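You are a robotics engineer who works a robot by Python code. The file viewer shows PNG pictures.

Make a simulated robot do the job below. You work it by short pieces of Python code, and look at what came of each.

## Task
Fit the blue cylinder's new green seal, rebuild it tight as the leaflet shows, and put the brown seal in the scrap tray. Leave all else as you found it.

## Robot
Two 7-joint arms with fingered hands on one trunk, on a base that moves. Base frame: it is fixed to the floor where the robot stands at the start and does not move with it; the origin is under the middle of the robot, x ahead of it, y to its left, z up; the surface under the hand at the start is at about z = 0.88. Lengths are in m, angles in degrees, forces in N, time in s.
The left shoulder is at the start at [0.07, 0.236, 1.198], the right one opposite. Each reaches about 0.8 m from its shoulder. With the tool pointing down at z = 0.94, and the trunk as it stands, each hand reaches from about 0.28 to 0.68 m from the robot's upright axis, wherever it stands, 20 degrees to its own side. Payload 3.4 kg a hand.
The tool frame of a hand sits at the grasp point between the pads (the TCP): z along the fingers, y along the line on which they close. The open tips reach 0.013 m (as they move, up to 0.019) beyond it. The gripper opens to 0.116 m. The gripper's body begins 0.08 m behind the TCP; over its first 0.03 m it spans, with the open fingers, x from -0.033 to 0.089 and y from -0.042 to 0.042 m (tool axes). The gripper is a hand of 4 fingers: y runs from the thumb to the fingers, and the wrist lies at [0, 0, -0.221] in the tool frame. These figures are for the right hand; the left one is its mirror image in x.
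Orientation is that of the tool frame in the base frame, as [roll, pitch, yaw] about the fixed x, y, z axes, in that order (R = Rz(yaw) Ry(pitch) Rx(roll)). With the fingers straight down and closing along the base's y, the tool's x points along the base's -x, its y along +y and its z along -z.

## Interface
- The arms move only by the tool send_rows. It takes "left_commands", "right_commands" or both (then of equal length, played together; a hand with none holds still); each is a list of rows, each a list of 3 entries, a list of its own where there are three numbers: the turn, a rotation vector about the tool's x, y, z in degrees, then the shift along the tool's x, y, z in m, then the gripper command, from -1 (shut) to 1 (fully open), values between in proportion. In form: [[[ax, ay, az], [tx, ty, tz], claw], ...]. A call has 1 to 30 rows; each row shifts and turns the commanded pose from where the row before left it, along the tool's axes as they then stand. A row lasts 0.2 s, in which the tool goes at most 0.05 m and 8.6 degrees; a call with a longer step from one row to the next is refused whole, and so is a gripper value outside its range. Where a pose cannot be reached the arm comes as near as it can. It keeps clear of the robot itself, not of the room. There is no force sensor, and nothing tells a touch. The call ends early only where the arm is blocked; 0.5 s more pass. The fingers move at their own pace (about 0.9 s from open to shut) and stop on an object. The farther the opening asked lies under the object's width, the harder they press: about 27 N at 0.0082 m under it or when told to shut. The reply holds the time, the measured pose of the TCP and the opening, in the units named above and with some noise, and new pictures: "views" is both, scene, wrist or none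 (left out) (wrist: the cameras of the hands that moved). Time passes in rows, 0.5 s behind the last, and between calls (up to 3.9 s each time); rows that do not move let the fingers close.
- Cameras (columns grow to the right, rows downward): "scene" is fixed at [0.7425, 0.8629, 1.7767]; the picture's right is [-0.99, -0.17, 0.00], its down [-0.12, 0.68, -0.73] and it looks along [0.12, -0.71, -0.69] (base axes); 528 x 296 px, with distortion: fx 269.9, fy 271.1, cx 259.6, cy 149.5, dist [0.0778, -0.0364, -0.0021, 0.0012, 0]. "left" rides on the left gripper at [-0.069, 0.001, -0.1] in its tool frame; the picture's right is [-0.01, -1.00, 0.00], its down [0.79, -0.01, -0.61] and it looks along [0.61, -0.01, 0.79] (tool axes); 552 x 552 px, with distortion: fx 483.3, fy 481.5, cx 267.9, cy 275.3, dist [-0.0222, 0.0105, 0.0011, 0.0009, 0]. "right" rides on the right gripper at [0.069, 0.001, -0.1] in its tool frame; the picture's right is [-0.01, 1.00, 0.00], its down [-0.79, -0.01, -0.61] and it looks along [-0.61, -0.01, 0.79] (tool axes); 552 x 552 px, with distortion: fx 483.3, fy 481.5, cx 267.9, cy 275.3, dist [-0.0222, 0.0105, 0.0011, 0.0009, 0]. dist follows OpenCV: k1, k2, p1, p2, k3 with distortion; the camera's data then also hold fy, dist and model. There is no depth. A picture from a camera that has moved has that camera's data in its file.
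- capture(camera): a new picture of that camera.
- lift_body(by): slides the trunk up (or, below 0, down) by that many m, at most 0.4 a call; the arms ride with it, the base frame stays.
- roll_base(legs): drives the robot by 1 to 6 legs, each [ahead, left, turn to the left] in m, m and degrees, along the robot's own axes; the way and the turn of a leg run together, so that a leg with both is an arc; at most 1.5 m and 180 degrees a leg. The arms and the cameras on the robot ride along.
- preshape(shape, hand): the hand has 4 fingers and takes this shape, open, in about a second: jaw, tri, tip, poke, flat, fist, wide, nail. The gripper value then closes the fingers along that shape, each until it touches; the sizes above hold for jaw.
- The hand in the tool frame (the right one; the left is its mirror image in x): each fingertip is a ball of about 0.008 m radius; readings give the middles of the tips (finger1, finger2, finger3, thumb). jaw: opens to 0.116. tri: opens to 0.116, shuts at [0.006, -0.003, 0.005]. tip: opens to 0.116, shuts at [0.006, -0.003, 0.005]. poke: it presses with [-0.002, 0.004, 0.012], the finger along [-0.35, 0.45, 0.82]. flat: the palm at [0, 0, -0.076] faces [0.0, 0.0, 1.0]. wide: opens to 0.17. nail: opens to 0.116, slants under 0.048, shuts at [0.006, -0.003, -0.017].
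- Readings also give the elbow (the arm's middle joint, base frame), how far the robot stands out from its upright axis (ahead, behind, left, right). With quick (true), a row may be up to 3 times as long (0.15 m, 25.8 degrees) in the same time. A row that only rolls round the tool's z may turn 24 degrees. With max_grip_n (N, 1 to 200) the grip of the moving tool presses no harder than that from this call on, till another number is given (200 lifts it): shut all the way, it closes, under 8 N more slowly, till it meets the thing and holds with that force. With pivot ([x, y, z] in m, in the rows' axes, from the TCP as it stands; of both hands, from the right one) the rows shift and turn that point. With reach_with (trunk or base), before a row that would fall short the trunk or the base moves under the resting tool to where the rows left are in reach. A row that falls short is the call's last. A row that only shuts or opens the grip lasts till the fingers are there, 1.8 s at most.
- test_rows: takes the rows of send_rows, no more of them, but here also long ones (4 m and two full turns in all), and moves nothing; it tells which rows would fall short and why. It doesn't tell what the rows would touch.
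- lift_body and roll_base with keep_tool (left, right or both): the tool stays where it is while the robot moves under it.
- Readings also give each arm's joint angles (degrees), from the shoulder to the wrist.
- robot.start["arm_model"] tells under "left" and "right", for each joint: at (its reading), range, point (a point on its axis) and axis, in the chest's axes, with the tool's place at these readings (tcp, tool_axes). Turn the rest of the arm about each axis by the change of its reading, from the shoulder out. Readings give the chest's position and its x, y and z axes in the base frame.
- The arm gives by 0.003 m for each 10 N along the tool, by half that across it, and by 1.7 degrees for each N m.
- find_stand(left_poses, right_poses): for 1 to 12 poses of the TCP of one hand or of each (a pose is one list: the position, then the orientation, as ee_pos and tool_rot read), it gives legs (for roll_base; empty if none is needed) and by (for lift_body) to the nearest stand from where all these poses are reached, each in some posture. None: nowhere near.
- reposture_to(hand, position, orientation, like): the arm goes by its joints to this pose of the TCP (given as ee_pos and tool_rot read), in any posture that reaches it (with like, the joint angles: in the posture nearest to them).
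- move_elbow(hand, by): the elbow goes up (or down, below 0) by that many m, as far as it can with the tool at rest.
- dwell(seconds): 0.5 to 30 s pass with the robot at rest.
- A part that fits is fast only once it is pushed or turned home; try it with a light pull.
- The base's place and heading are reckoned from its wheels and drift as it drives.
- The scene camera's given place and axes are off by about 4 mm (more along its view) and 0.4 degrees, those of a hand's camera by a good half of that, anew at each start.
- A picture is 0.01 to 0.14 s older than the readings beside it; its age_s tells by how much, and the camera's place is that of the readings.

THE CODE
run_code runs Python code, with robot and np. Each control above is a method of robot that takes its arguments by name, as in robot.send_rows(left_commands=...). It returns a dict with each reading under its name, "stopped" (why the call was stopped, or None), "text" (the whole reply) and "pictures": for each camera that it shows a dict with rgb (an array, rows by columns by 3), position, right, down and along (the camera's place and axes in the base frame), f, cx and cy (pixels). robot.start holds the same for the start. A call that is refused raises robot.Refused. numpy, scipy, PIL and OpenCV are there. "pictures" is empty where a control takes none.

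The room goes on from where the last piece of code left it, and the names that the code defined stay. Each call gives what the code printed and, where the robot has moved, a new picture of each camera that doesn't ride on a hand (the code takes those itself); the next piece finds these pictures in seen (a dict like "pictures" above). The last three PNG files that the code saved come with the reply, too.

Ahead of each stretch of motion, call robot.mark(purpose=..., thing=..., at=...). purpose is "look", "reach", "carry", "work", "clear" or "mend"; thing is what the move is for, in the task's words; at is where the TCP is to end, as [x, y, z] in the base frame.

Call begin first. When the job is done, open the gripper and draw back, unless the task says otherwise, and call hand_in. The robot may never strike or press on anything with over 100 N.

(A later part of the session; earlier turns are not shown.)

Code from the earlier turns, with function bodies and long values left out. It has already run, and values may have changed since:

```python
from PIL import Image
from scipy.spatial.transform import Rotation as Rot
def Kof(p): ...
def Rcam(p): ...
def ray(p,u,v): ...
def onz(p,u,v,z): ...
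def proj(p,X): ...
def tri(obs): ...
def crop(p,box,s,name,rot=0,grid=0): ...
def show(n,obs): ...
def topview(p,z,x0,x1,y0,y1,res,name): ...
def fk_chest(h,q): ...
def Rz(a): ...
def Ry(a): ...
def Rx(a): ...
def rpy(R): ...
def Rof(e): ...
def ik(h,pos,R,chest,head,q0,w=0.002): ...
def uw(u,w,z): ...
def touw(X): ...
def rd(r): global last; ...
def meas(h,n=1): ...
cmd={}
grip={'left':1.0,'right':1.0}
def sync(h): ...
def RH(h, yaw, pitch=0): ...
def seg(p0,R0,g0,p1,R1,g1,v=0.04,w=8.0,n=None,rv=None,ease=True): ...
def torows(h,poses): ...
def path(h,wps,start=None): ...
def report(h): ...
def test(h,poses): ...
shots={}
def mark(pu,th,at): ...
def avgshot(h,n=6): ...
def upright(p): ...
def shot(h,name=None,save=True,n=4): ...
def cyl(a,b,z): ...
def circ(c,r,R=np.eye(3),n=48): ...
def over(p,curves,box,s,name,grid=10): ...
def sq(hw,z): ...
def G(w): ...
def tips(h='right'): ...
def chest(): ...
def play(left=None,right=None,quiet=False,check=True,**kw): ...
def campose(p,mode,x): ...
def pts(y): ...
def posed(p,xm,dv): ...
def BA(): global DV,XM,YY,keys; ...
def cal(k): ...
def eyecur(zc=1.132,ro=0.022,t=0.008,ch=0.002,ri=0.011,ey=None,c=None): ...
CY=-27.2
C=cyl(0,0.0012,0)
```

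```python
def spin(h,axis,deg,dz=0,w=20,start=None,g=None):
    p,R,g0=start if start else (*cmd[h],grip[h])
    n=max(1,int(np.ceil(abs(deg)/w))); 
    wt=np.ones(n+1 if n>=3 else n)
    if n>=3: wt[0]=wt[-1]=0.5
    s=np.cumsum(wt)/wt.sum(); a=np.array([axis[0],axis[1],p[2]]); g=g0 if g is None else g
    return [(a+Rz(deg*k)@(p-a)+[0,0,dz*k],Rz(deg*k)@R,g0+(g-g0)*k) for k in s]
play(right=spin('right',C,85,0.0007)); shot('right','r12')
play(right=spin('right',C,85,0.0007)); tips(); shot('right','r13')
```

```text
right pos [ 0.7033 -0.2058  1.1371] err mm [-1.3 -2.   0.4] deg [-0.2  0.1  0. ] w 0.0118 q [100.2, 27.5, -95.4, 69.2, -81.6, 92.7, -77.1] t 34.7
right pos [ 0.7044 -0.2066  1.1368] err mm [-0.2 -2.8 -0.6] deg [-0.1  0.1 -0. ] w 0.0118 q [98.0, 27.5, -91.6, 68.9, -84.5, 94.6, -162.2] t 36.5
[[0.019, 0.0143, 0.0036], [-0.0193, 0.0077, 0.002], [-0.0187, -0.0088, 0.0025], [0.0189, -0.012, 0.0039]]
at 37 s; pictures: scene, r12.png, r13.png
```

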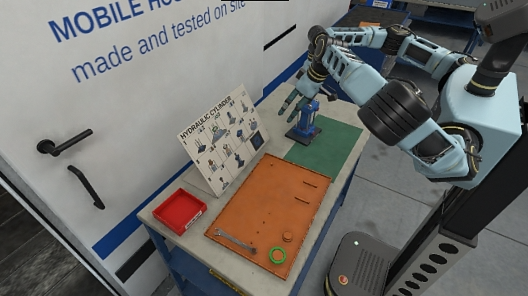

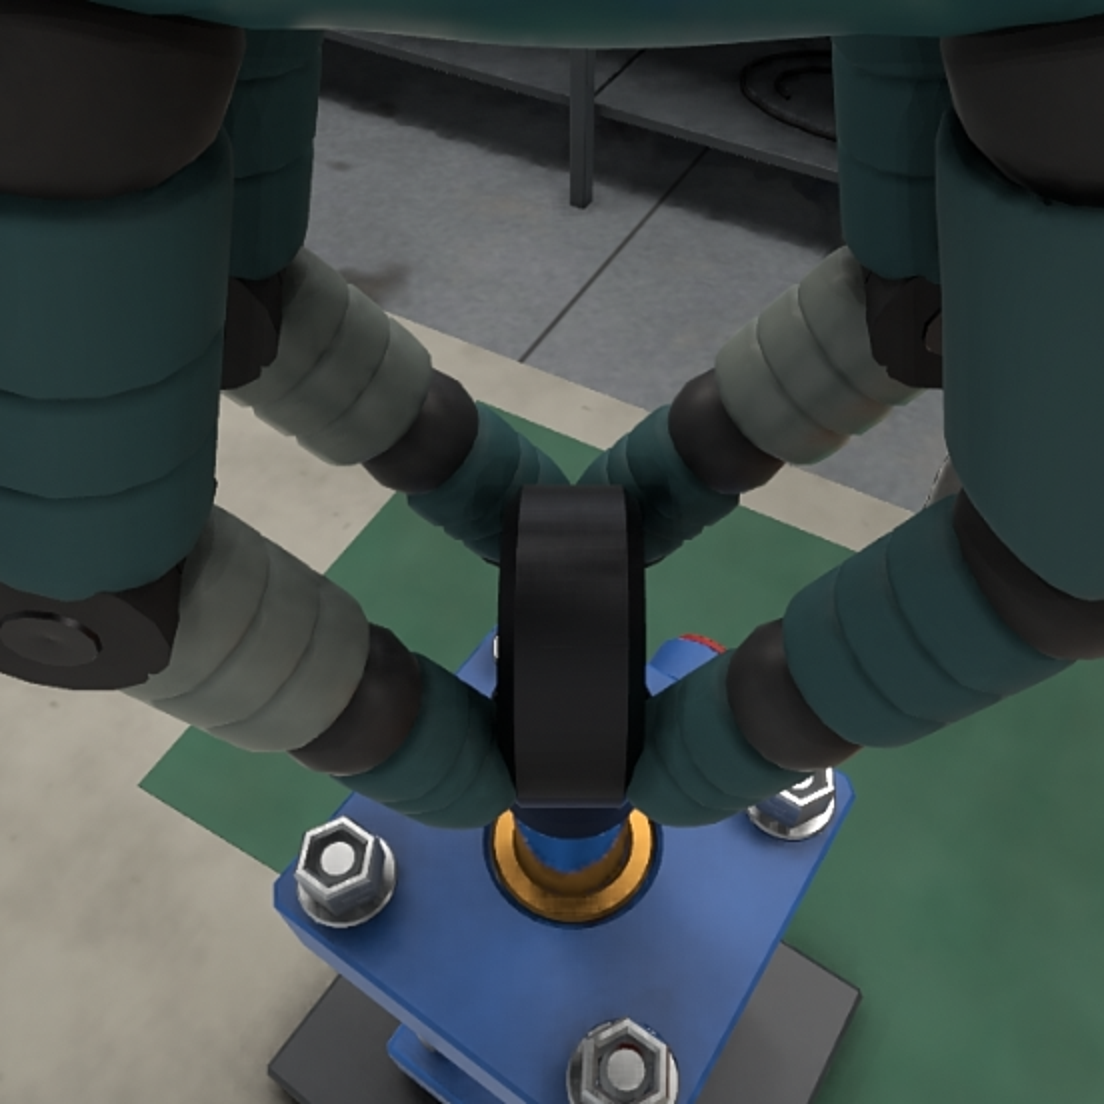

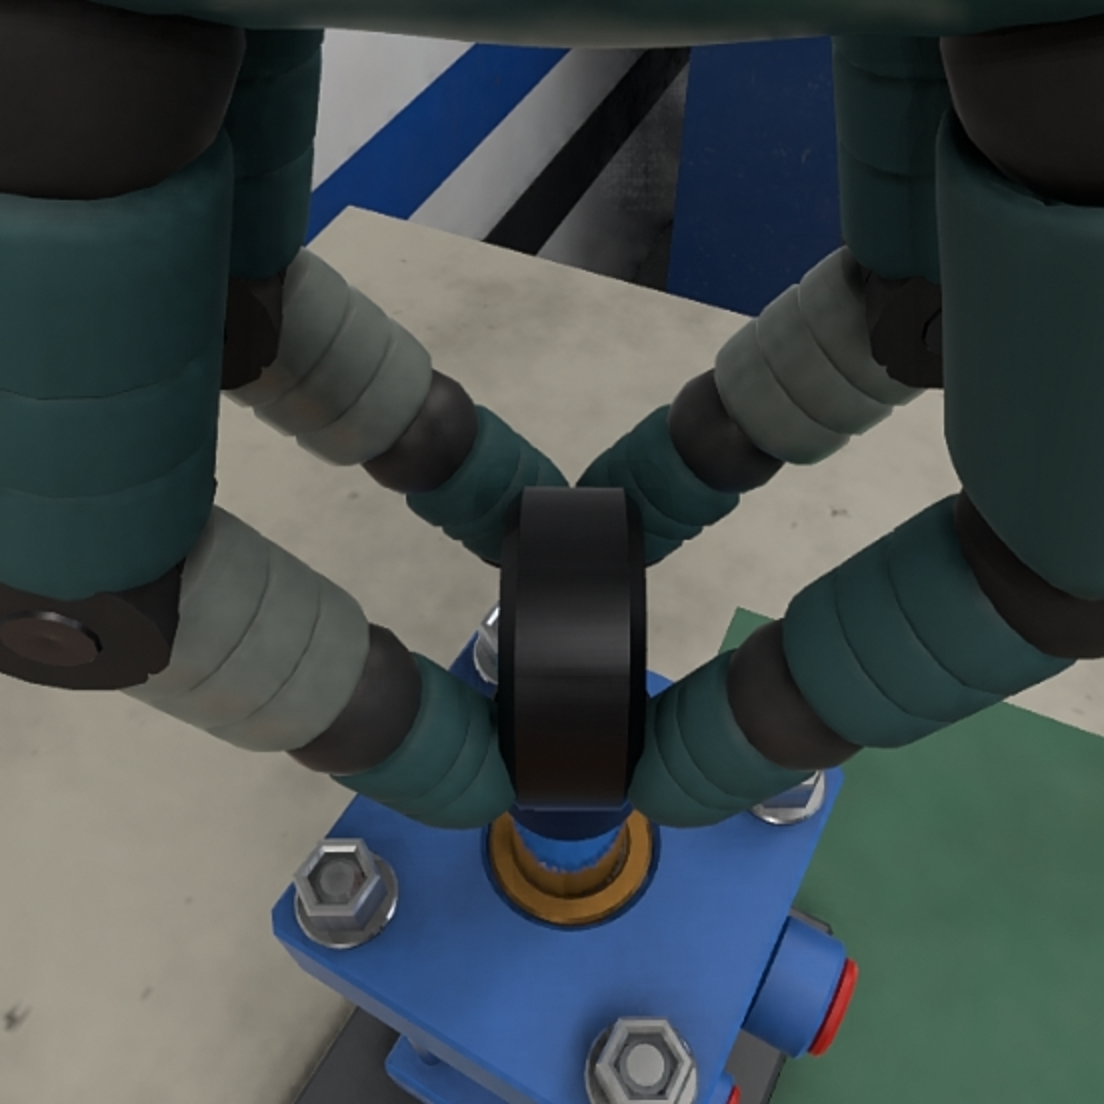

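```python
play(right=path('right',[dict(p=cmd['right'][0]+[0,0,0.004],n=2)])); tips(); shot('right','r14',save=False)
def side(names,box,s,name):
    ims=[]
    for k in names:
        crop(shots[k],box,s,name,grid=10); ims.append(Image.open(name).copy())
    W=Image.new('RGB',(sum(i.width for i in ims),ims[0].height)); x=0
    for i in ims: W.paste(i,(x,0)); x+=i.width
    W.save(name)
side(['r10','r13','r14'],(225,225,350,480),4,'a.png')
```

```text
right pos [ 0.7045 -0.2066  1.1371] err mm [-0.1 -2.8 -4.3] deg [-0.1  0.3  0.1] w 0.0117 q [98.1, 27.6, -91.5, 69.1, -84.3, 94.8, -162.3] t 37.2
[[0.019, 0.0143, 0.0036], [-0.0193, 0.0077, 0.002], [-0.0187, -0.0088, 0.0025], [0.0189, -0.012, 0.0039]]
at 37 s; pictures: scene, a.png
```

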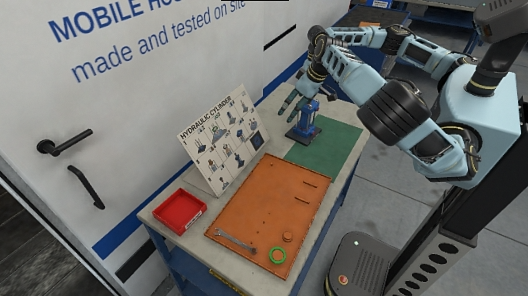

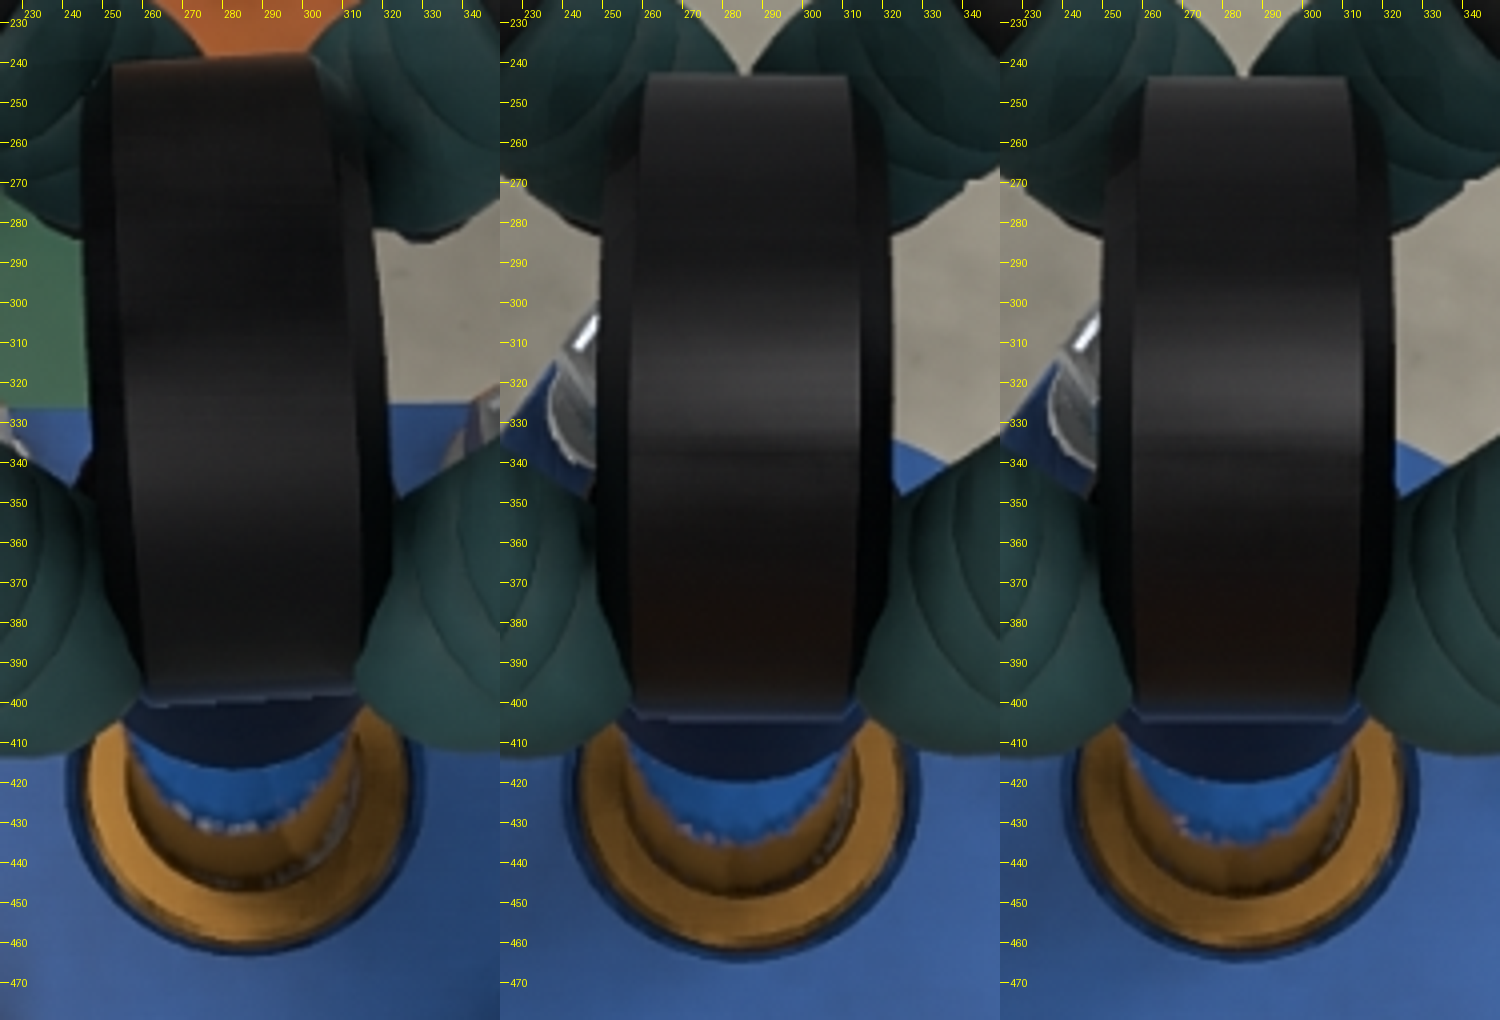

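```python
play(right=path('right',[dict(p=cyl(0,0,1.1365),n=1),dict(g=G(0.046),n=1)])); shot('right','r15')
play(right=spin('right',C,-180,0,w=23)); shot('right','r16'); tips()
```

```text
right pos [ 0.7057 -0.2044  1.1373] err mm [ 1.1 -0.6  0.8] deg [-0.2  0.1 -0. ] w 0.0458 q [98.0, 27.4, -91.5, 68.8, -84.4, 94.6, -162.2] t 38.8
right pos [ 0.705  -0.2034  1.1363] err mm [ 0.4  0.4 -0.2] deg [0.2 0.3 0. ] w 0.0458 q [102.4, 26.9, -99.0, 68.6, -78.5, 91.0, 17.2] t 41.9
[[0.0185, 0.0305, 0.0055], [-0.0192, 0.0311, 0.0054], [-0.019, -0.0308, 0.0051], [0.0185, -0.031, 0.0041]]
at 42 s; pictures: scene, r15.png, r16.png
```

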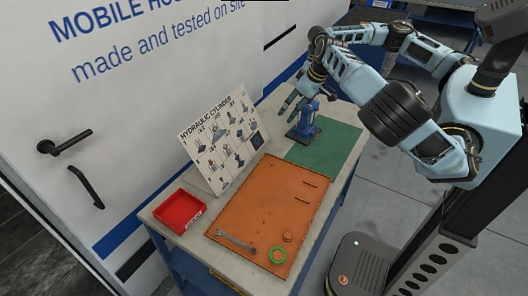

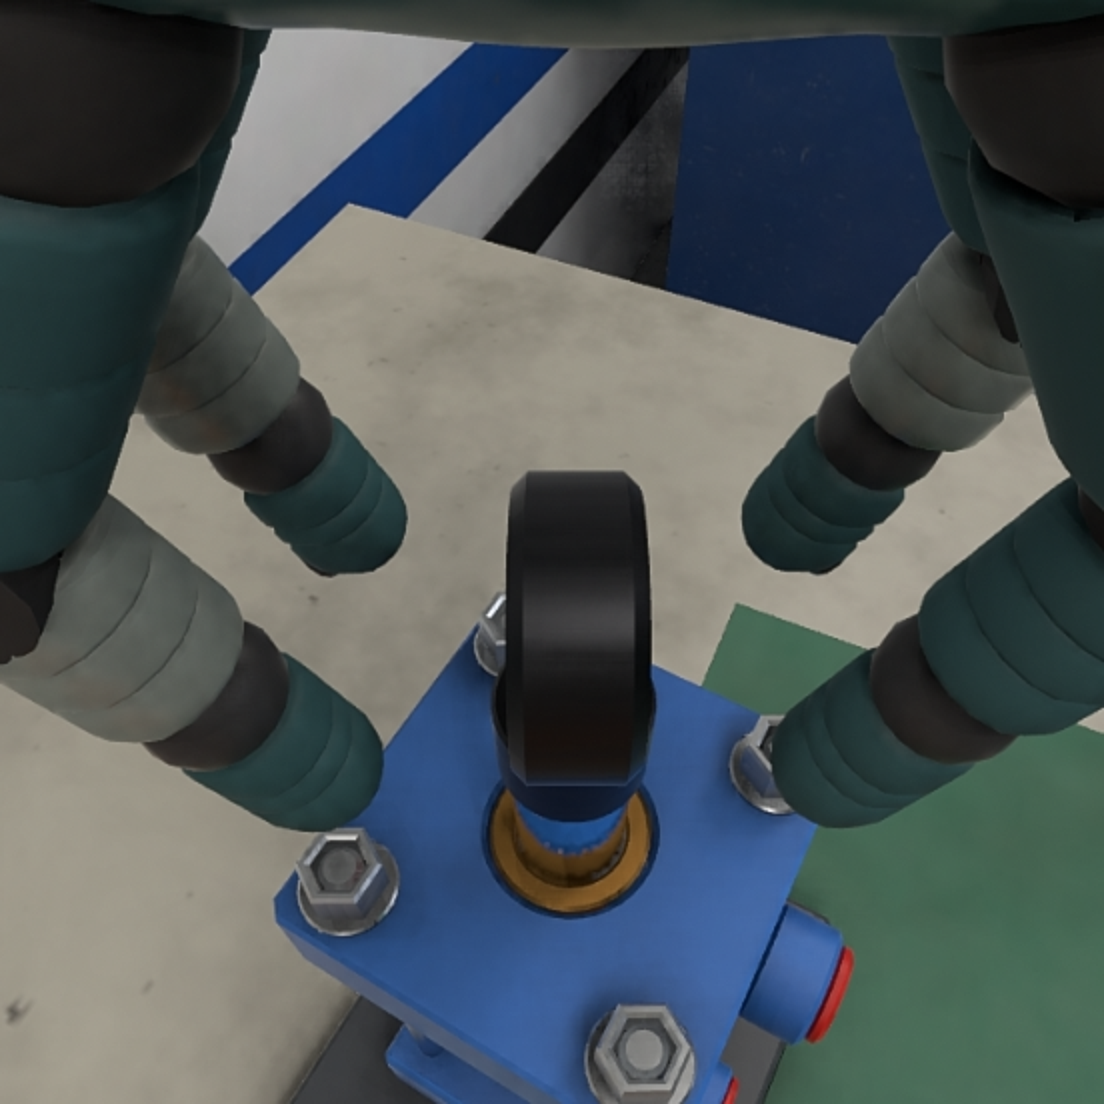

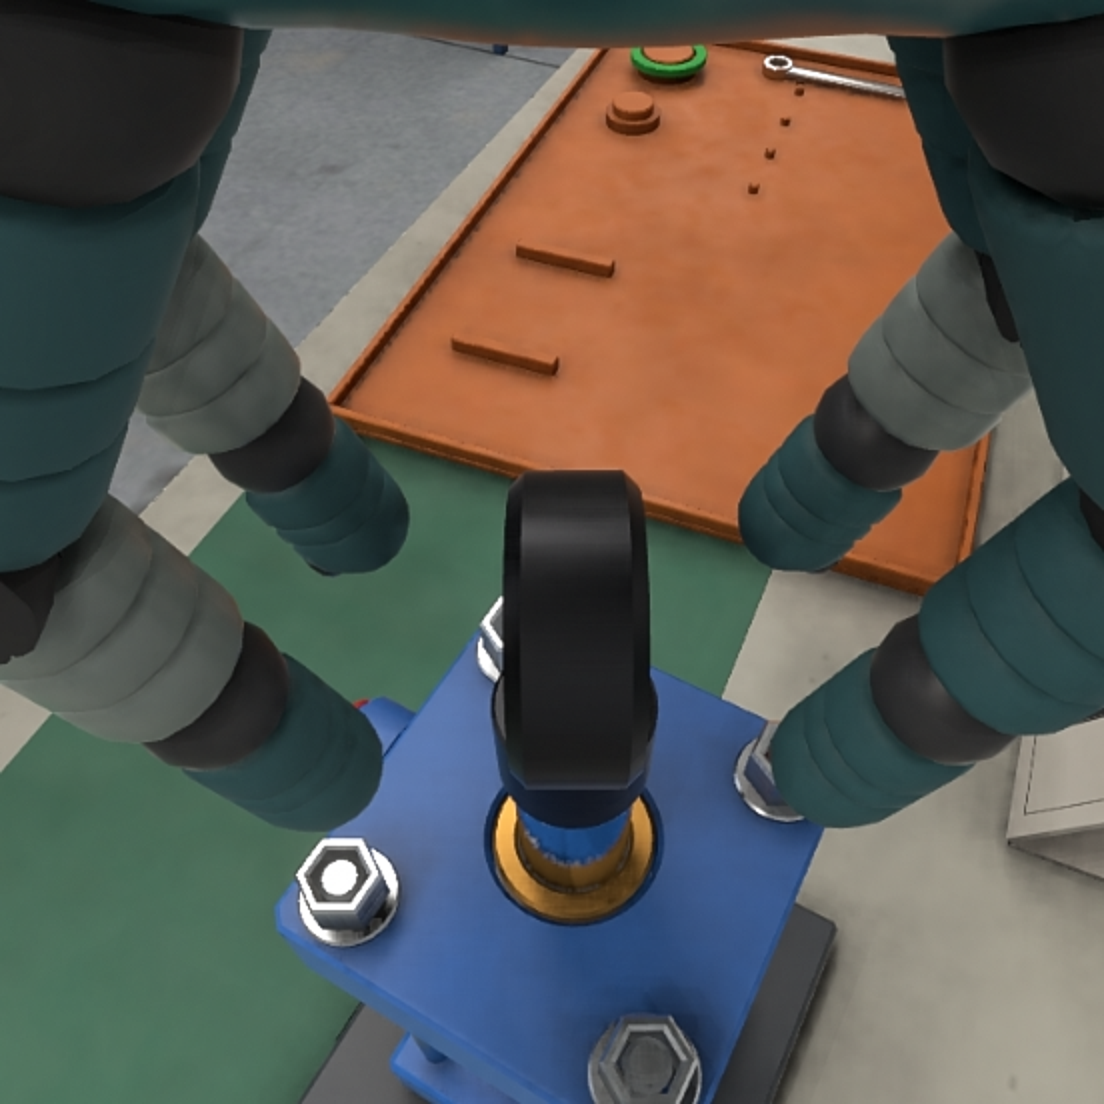

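```python
def hd(a): return Rz(a)@np.array([1.,0,0])
def still(h,n=1): return [(cmd[h][0],cmd[h][1],grip[h])]*n
def eye_stroke(z,head0,deg,dz,pull):
    P=path('right',[dict(p=cyl(0,0,z)+0.002*hd(head0),g=G(0.024),n=2),dict(g=G(0.007),n=1)])
    P+=spin('right',C,deg,dz,start=P[-1])
    if pull: P+=path('right',[dict(p=P[-1][0]+[0,0,pull],n=2)],start=P[-1])
    play(right=P); tips()
eye_stroke(1.1365,CY+120,180,0.001,0.004); shot('right','r17')
```

```text
right pos [ 0.7067 -0.2091  1.1361] err mm [ 2.  -3.3 -5.4] deg [-0.1 -0.  -0. ] w 0.0173 q [98.8, 27.9, -92.3, 69.3, -83.8, 94.2, -162.3] t 46.1
[[0.019, 0.0117, 0.0035], [-0.0191, 0.0015, -0.0011], [-0.0194, -0.0082, 0.0016], [0.0191, -0.0131, 0.0015]]
at 46 s; pictures: scene, r17.png
```

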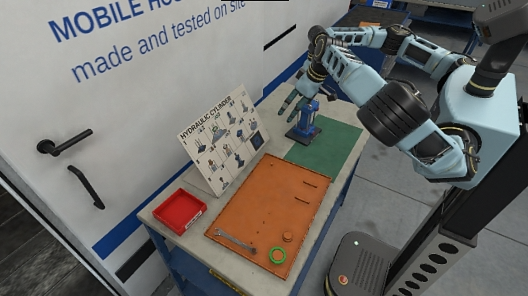

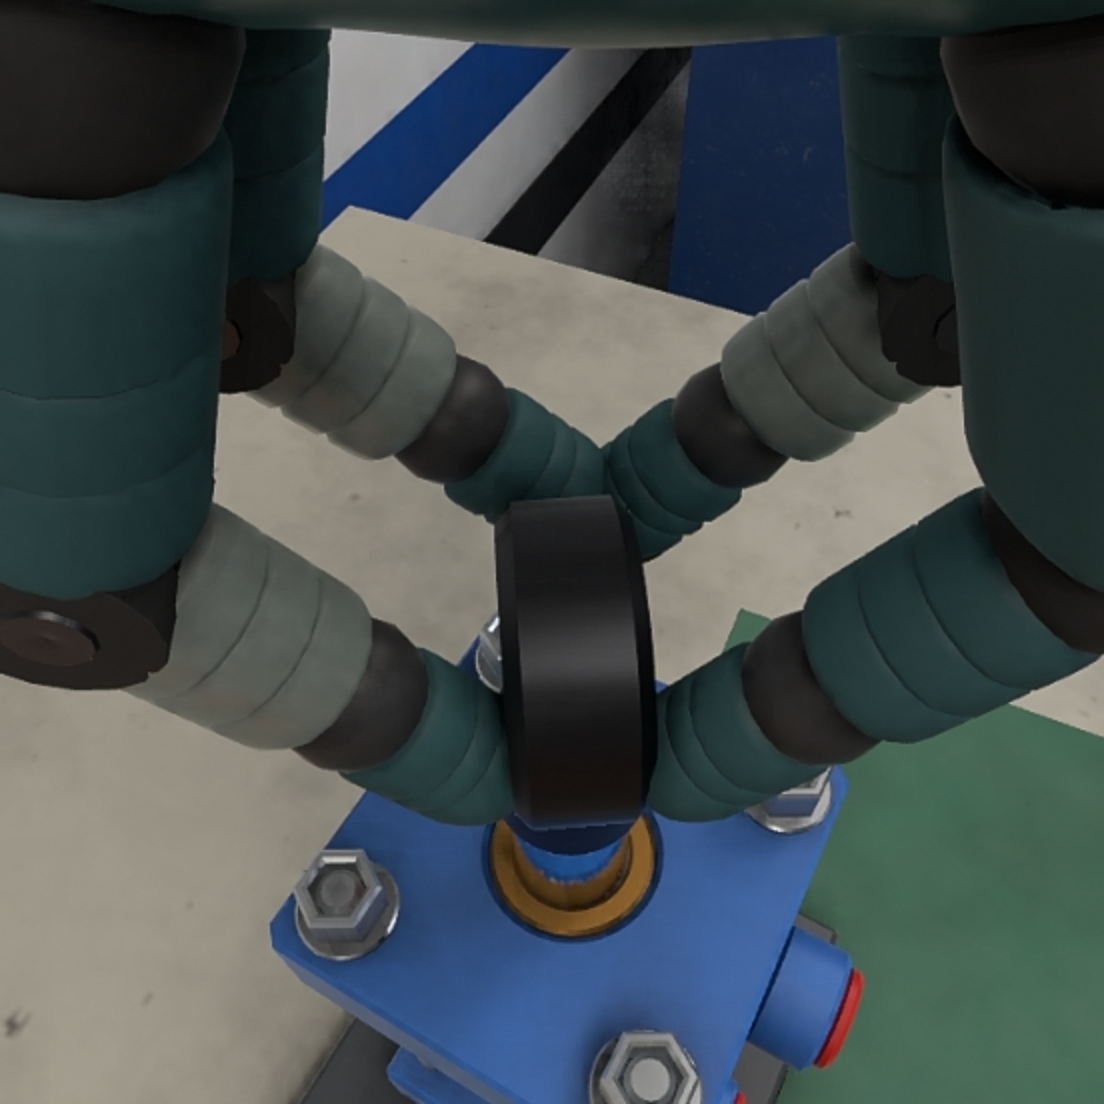

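```python
play(right=path('right',[dict(p=cmd['right'][0]-[0,0,0.004],n=1),dict(g=G(0.046),n=1),dict(p=cyl(0,0,1.1365),n=1)])); shot('right','r18',save=False)
side(['r15','r18'],(225,225,350,480),5,'a.png')
```

```text
right pos [ 0.7038 -0.2022  1.1373] err mm [-0.8  1.6  0.8] deg [-0.1 -0.1 -0.2] w 0.0464 q [98.6, 27.5, -92.3, 69.2, -83.7, 94.1, -161.8] t 48.0
at 48 s; pictures: scene, a.png
```

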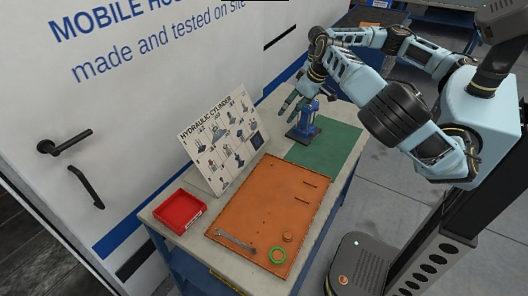

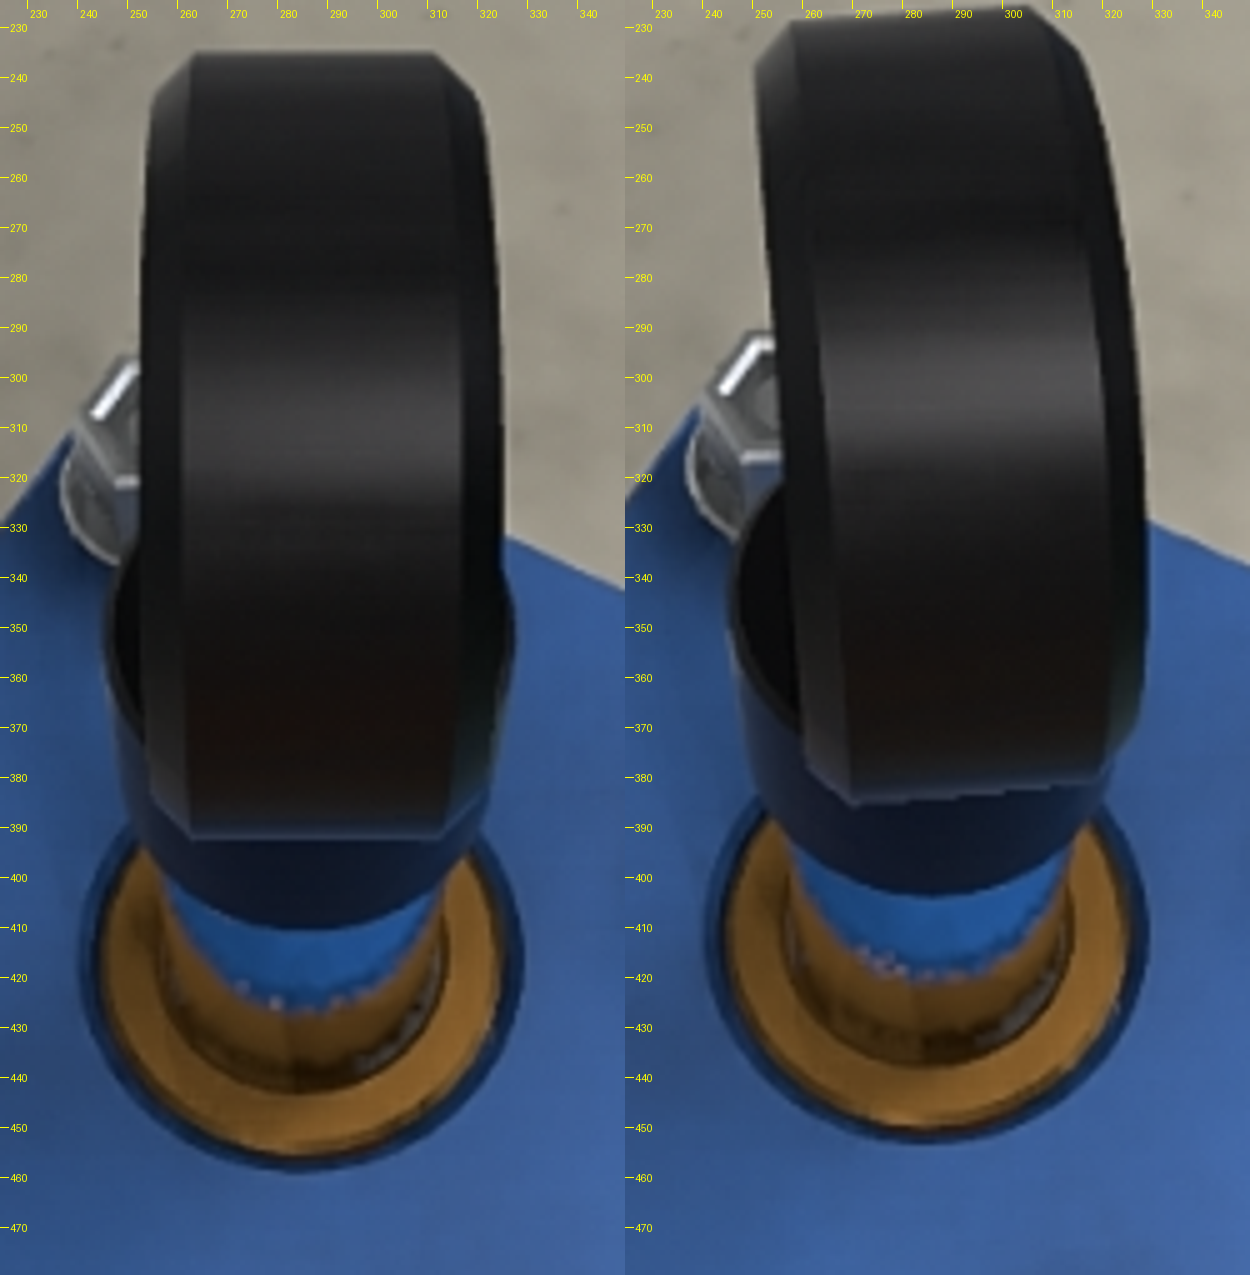

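```python
def tcp_for(pt,R,pair=1,tz=0.004): return np.array(pt)-R@[0.019*pair,0,tz]
h0=CY+124; R1=RH('right',h0); p1=tcp_for(cyl(0,0,1.1455),R1)
mark('reach','rod eye',p1)
p0,R0=cmd['right']; P=[]
n=9
for k in np.cumsum([.5]+[1]*(n-2)+[.5])/(n-1):
    a=CY+300+(h0-CY-300)*k
    P.append((cyl(0,0,p0[2]+(p1[2]-p0[2])*k)+0.019*k*hd(a),RH('right',a),grip['right']))
play(right=P+path('right',[dict(g=G(0.026),n=1)],start=P[-1])); shot('right','r19')
mark('work','lift the rod eye',p1+[0,0,0.005])
play(right=path('right',[dict(g=G(0.007),n=1)]),max_grip_n=20); tips(); shot('right','r20')
play(right=path('right',[dict(p=p1+[0,0,0.004],n=2)])); tips(); shot('right','r21')
```

```text
Traceback (most recent call last):
  File "code32", line 10, in <module>
    play(right=P+path('right',[dict(g=G(0.026),n=1)],start=P[-1])); shot('right','r19')
    ~~~~^^^^^^^^^^^^^^^^^^^^^^^^^^^^^^^^^^^^^^^^^^^^^^^^^^^^^^^^^^
  File "code18", line 14, in play
    r=rd(robot.send_rows(**a,**kw))
         ~~~~~~~~~~~~~~~^^^^^^^^^^
Refused: row 2 steps farther than a row can; nothing moved
at 48 s; pictures: scene
```

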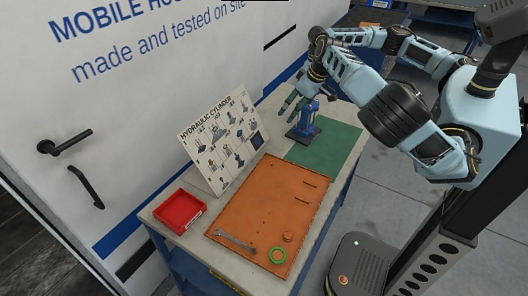

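```python
def torows(h,poses,pivot=None):
    p,R=cmd[h]; rows=[]; pv=np.zeros(3) if pivot is None else np.array(pivot,float)
    for p1,R1,g in poses:
        rows.append([[float(x) for x in Rot.from_matrix(R.T@R1).as_rotvec(degrees=True)],[float(x) for x in R.T@(p1+R1@pv-p-R@pv)],float(np.clip(g,-1,1))]); p,R=p1,R1
    return rows
def play(left=None,right=None,quiet=False,check=True,pivot=None,**kw):
    P={k:v for k,v in (('left',left),('right',right)) if v}
    N=max(len(v) for v in P.values())
    for k in P: P[k]=P[k]+[P[k][-1]]*(N-len(P[k]))
    nch=int(np.ceil(N/30)); sz=int(np.ceil(N/nch))
    for i in range(0,N,sz):
        if check:
            t=robot.test_rows(**{k+'_commands':torows(k,v[i:i+sz]) for k,v in P.items()})['text']
            if 'fall short' in t: print(t); raise RuntimeError('would fall short; chunk %d not sent'%i)
        a={k+'_commands':torows(k,v[i:i+sz],pivot) for k,v in P.items()}
        if pivot is not None: a['pivot']=[float(x) for x in pivot]
        r=rd(robot.send_rows(**a,**kw))
        for k,v in P.items():
            e=v[i:i+sz][-1]; cmd[k]=(e[0],e[1]); grip[k]=e[2]
        extra=[l for l in r['text'].split('\n') if not l.startswith(('time_s','left_','right_','trunk travel','robot x','stands out','chest '))]
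        if extra: print('MSG',extra)
        bad=any(np.linalg.norm(meas(k)[0]-cmd[k][0])>0.02 for k in P)
        if r['stopped'] or bad or any('reach' in l for l in extra):
            print('STOPPED',r['stopped'])
            for k in P: report(k); sync(k)
            raise RuntimeError('stopped')
    if not quiet:
        for k in P: report(k)
    return r
R0=cmd['right'][1]
P=path('right',[dict(p=tcp_for(cyl(0,0,1.1455),R0),n=2)])
P+=spin('right',C,h0-CY-300,start=P[-1],w=22)
P+=path('right',[dict(g=G(0.026),n=1)],start=P[-1])
play(right=P,pivot=[0.019,0,0]); shot('right','r19')
```

```text
Traceback (most recent call last):
  File "code33", line 35, in <module>
    play(right=P,pivot=[0.019,0,0]); shot('right','r19')
    ~~~~^^^^^^^^^^^^^^^^^^^^^^^^^^^
  File "code33", line 18, in play
    r=rd(robot.send_rows(**a,**kw))
         ~~~~~~~~~~~~~~~^^^^^^^^^^
Refused: row 3 steps farther than a row can; nothing moved
at 48 s; pictures: scene
```

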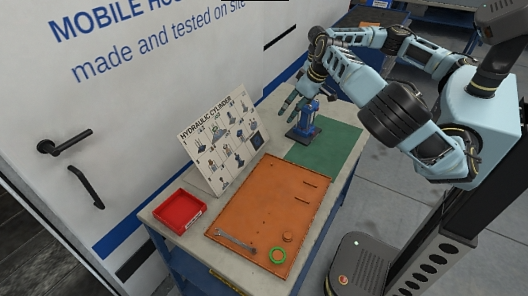

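```python
P=spin('right',cmd['right'][0],h0-CY-300,w=22)
P+=path('right',[dict(p=p1,g=G(0.028),n=3)],start=P[-1])
play(right=P); shot('right','r19')
mark('work','lift the rod eye',p1+[0,0,0.005])
play(right=path('right',[dict(g=G(0.007),n=1)]),max_grip_n=20); tips(); shot('right','r20')
play(right=path('right',[dict(p=p1+[0,0,0.004],n=2)])); tips(); shot('right','r21')
```

```text
MSG ["right joints allow a turn about the tool's z of: [160.0, -180.0]"]
right pos [ 0.7013 -0.1845  1.1483] err mm [-1.1  0.5 -1.2] deg [0.1 0.  0.3] w 0.0276 q [103.3, 26.5, -97.2, 71.2, -78.4, 92.5, 16.3] t 51.0
MSG ["right joints allow a turn about the tool's z of: [160.0, -180.0]"]
right pos [ 0.7017 -0.1842  1.1486] err mm [-0.7  0.8 -0.9] deg [0.2 0.  0.4] w 0.0144 q [104.0, 26.5, -98.7, 71.2, -77.4, 91.6, 16.0] t 52.8
[[0.0194, 0.0134, 0.0028], [-0.0185, 0.0048, -0.0011], [-0.0189, -0.005, -0.0002], [0.0187, -0.0128, 0.003]]
MSG ["right joints allow a turn about the tool's z of: [160.0, -180.0]"]
right pos [ 0.7007 -0.1855  1.1515] err mm [-1.7 -0.5 -2. ] deg [0.5 0.1 0.1] w 0.0139 q [104.3, 26.5, -98.6, 71.2, -77.0, 91.9, 16.0] t 53.6
[[0.0187, 0.0134, 0.0041], [-0.0185, 0.0048, -0.0011], [-0.0189, -0.005, -0.0002], [0.0192, -0.0133, 0.0038]]
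at 54 s; pictures: scene, r19.png, r20.png, r21.png
```

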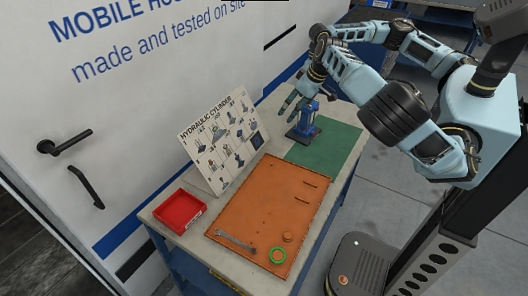

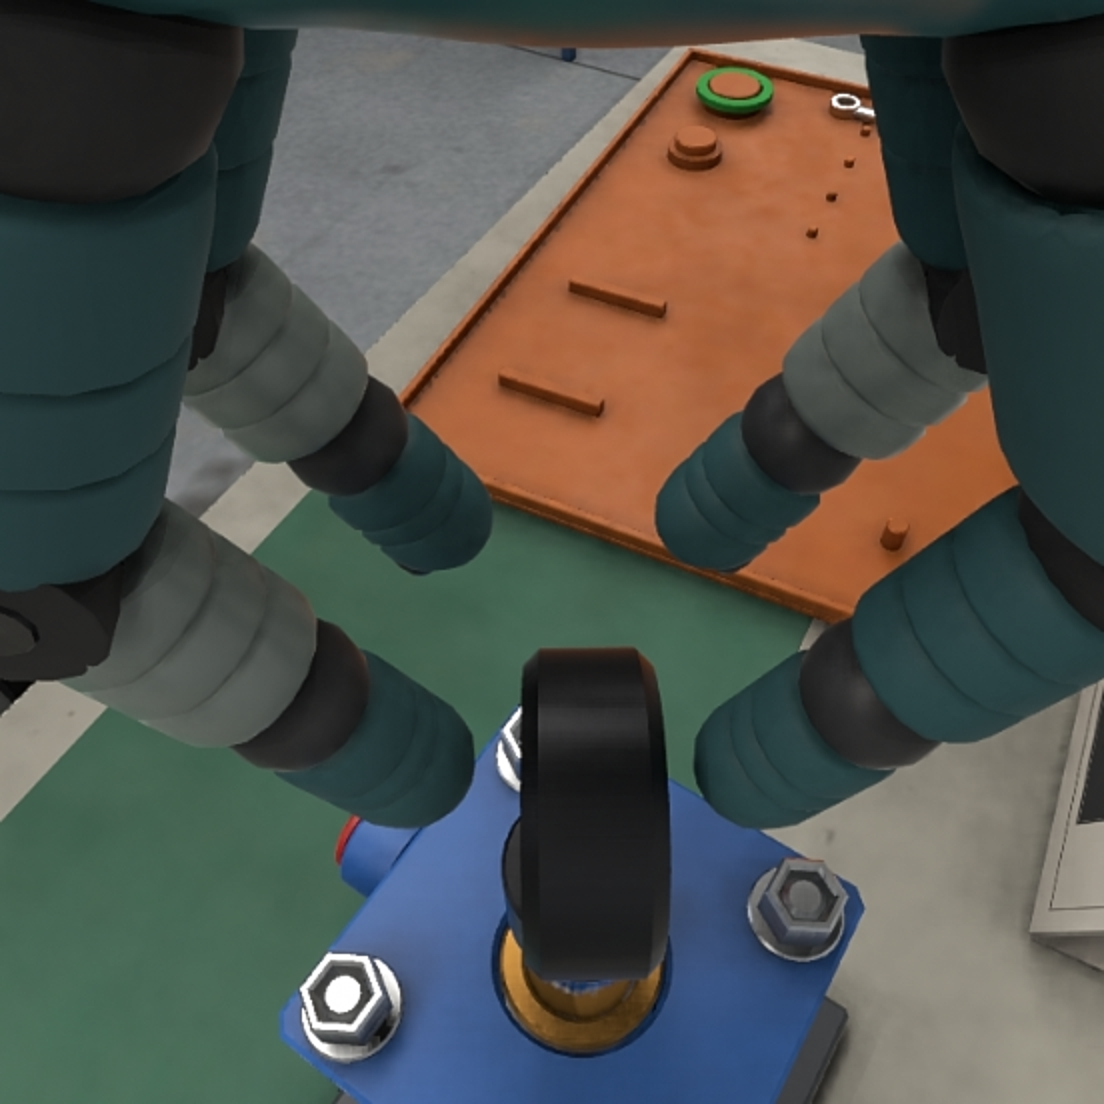

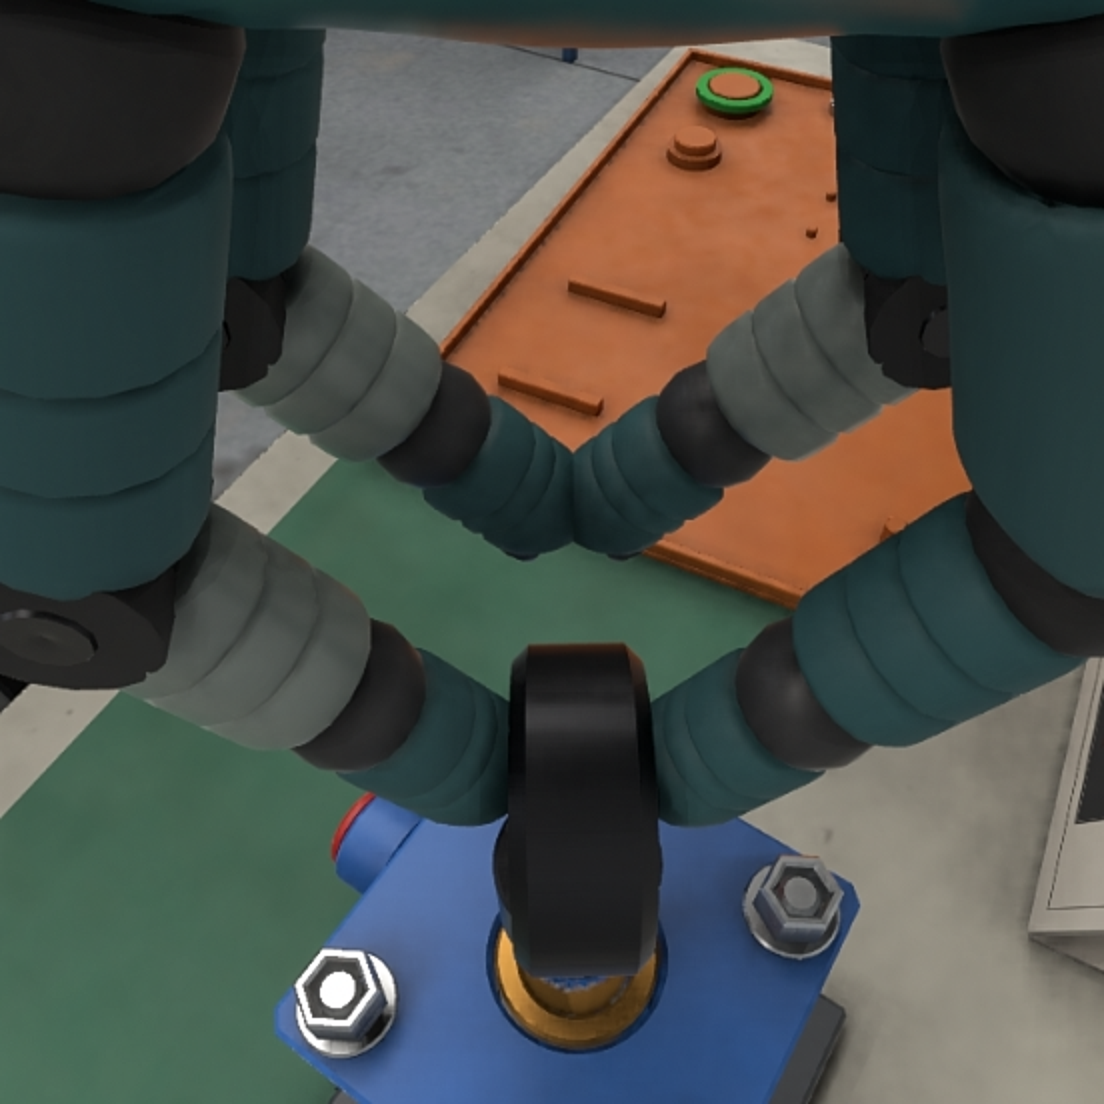

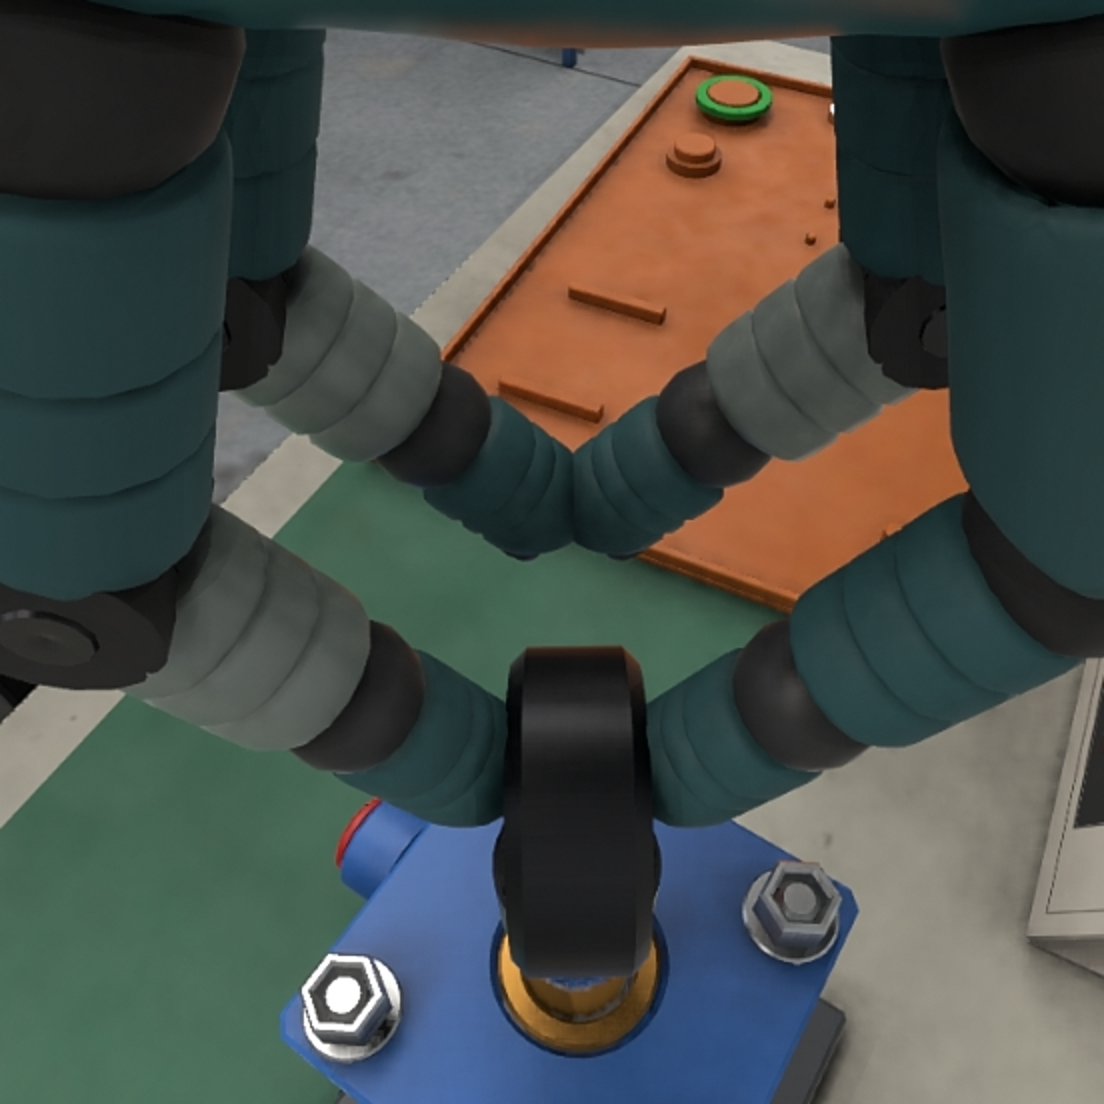

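```python
def camplace(h,campos,yaw,pitch):
    R=RH(h,yaw,pitch); return np.array(campos)-R@[0.069 if h=='right' else -0.069,0.001,-0.1],R
LY=CY-45
pL,RL=camplace('left',cyl(0,0,1.13)-0.36*hd(LY),LY,42)
sync('left')
mark('look','rod eye joint',pL)
P=path('left',[dict(p=pL,R=RL)])
play(left=P); shot('left','l3')
```

```text
MSG ["left joints allow a turn about the tool's z of: [350.0, -40.0]"]
left pos [0.6311 0.0277 1.1001] err mm [-0.6  1.  -1.8] deg [-0.   0.1  0. ] w 0.1159 q [117.2, 48.4, -123.2, 136.1, -121.0, 36.5, 143.1] t 55.7
at 56 s; pictures: scene, l3.png
```

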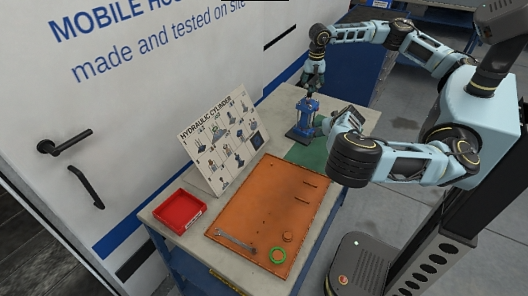

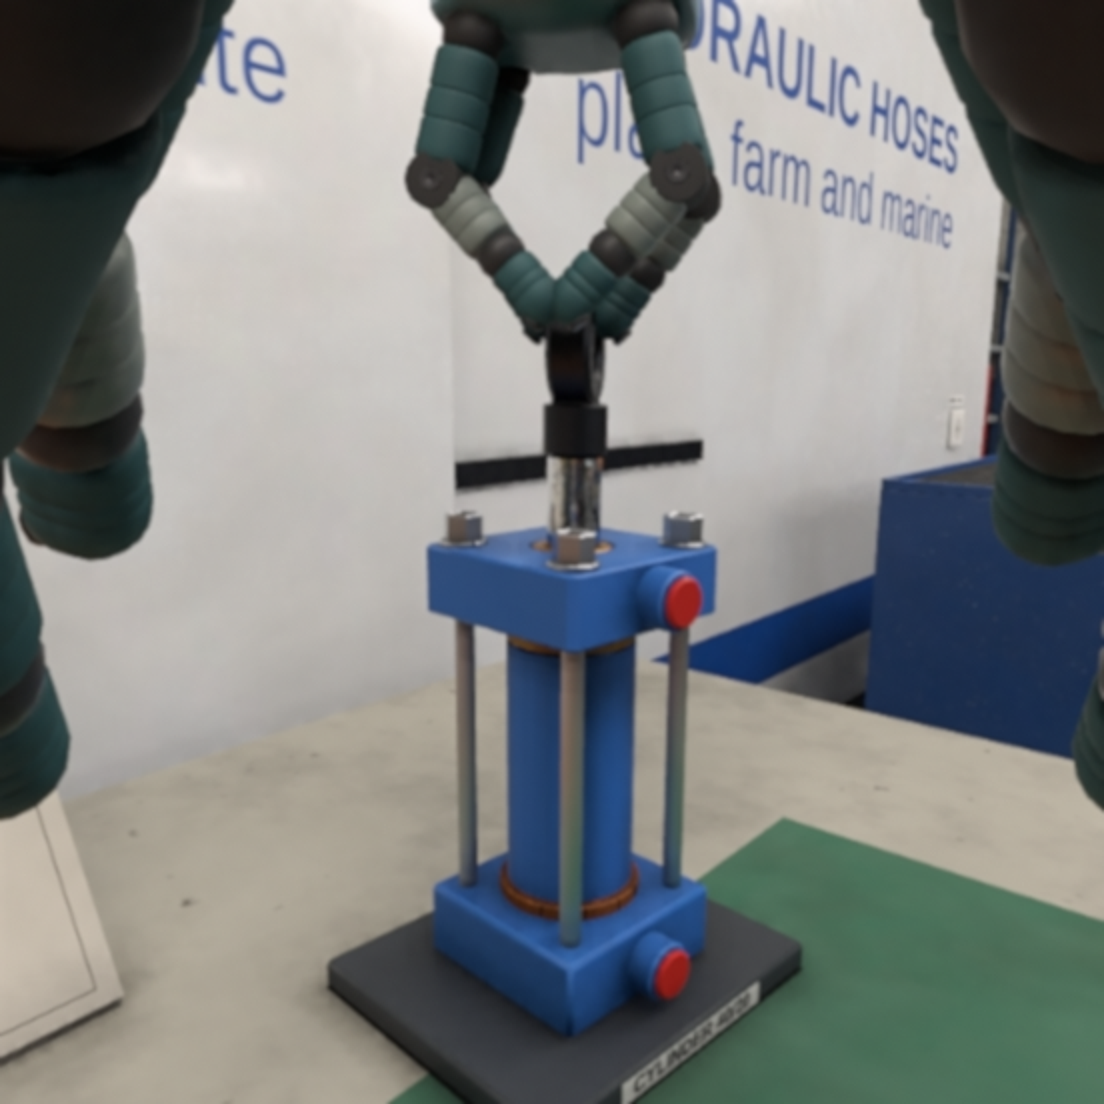

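```python
mark('work','lift the rod eye',p1+[0,0,0.01])
play(right=path('right',[dict(p=p1+[0,0,0.010],n=2)])); tips(); shot('left','l4',save=False); shot('right','r22',save=False)
side(['l3','l4'],(230,130,345,300),6,'a.png')
side(['r21','r22'],(200,300,380,552),4,'b.png')
```

```text
MSG ["right joints allow a turn about the tool's z of: [160.0, -180.0]"]
right pos [ 0.7031 -0.1846  1.1568] err mm [ 0.7  0.4 -2.7] deg [0.5 0.1 0.1] w 0.0132 q [104.8, 26.1, -98.2, 70.5, -76.7, 92.7, 15.9] t 56.5
[[0.0187, 0.0134, 0.0041], [-0.0185, 0.0048, -0.0011], [-0.0189, -0.005, -0.0002], [0.0192, -0.0133, 0.0038]]
at 57 s; pictures: scene, a.png, b.png
```

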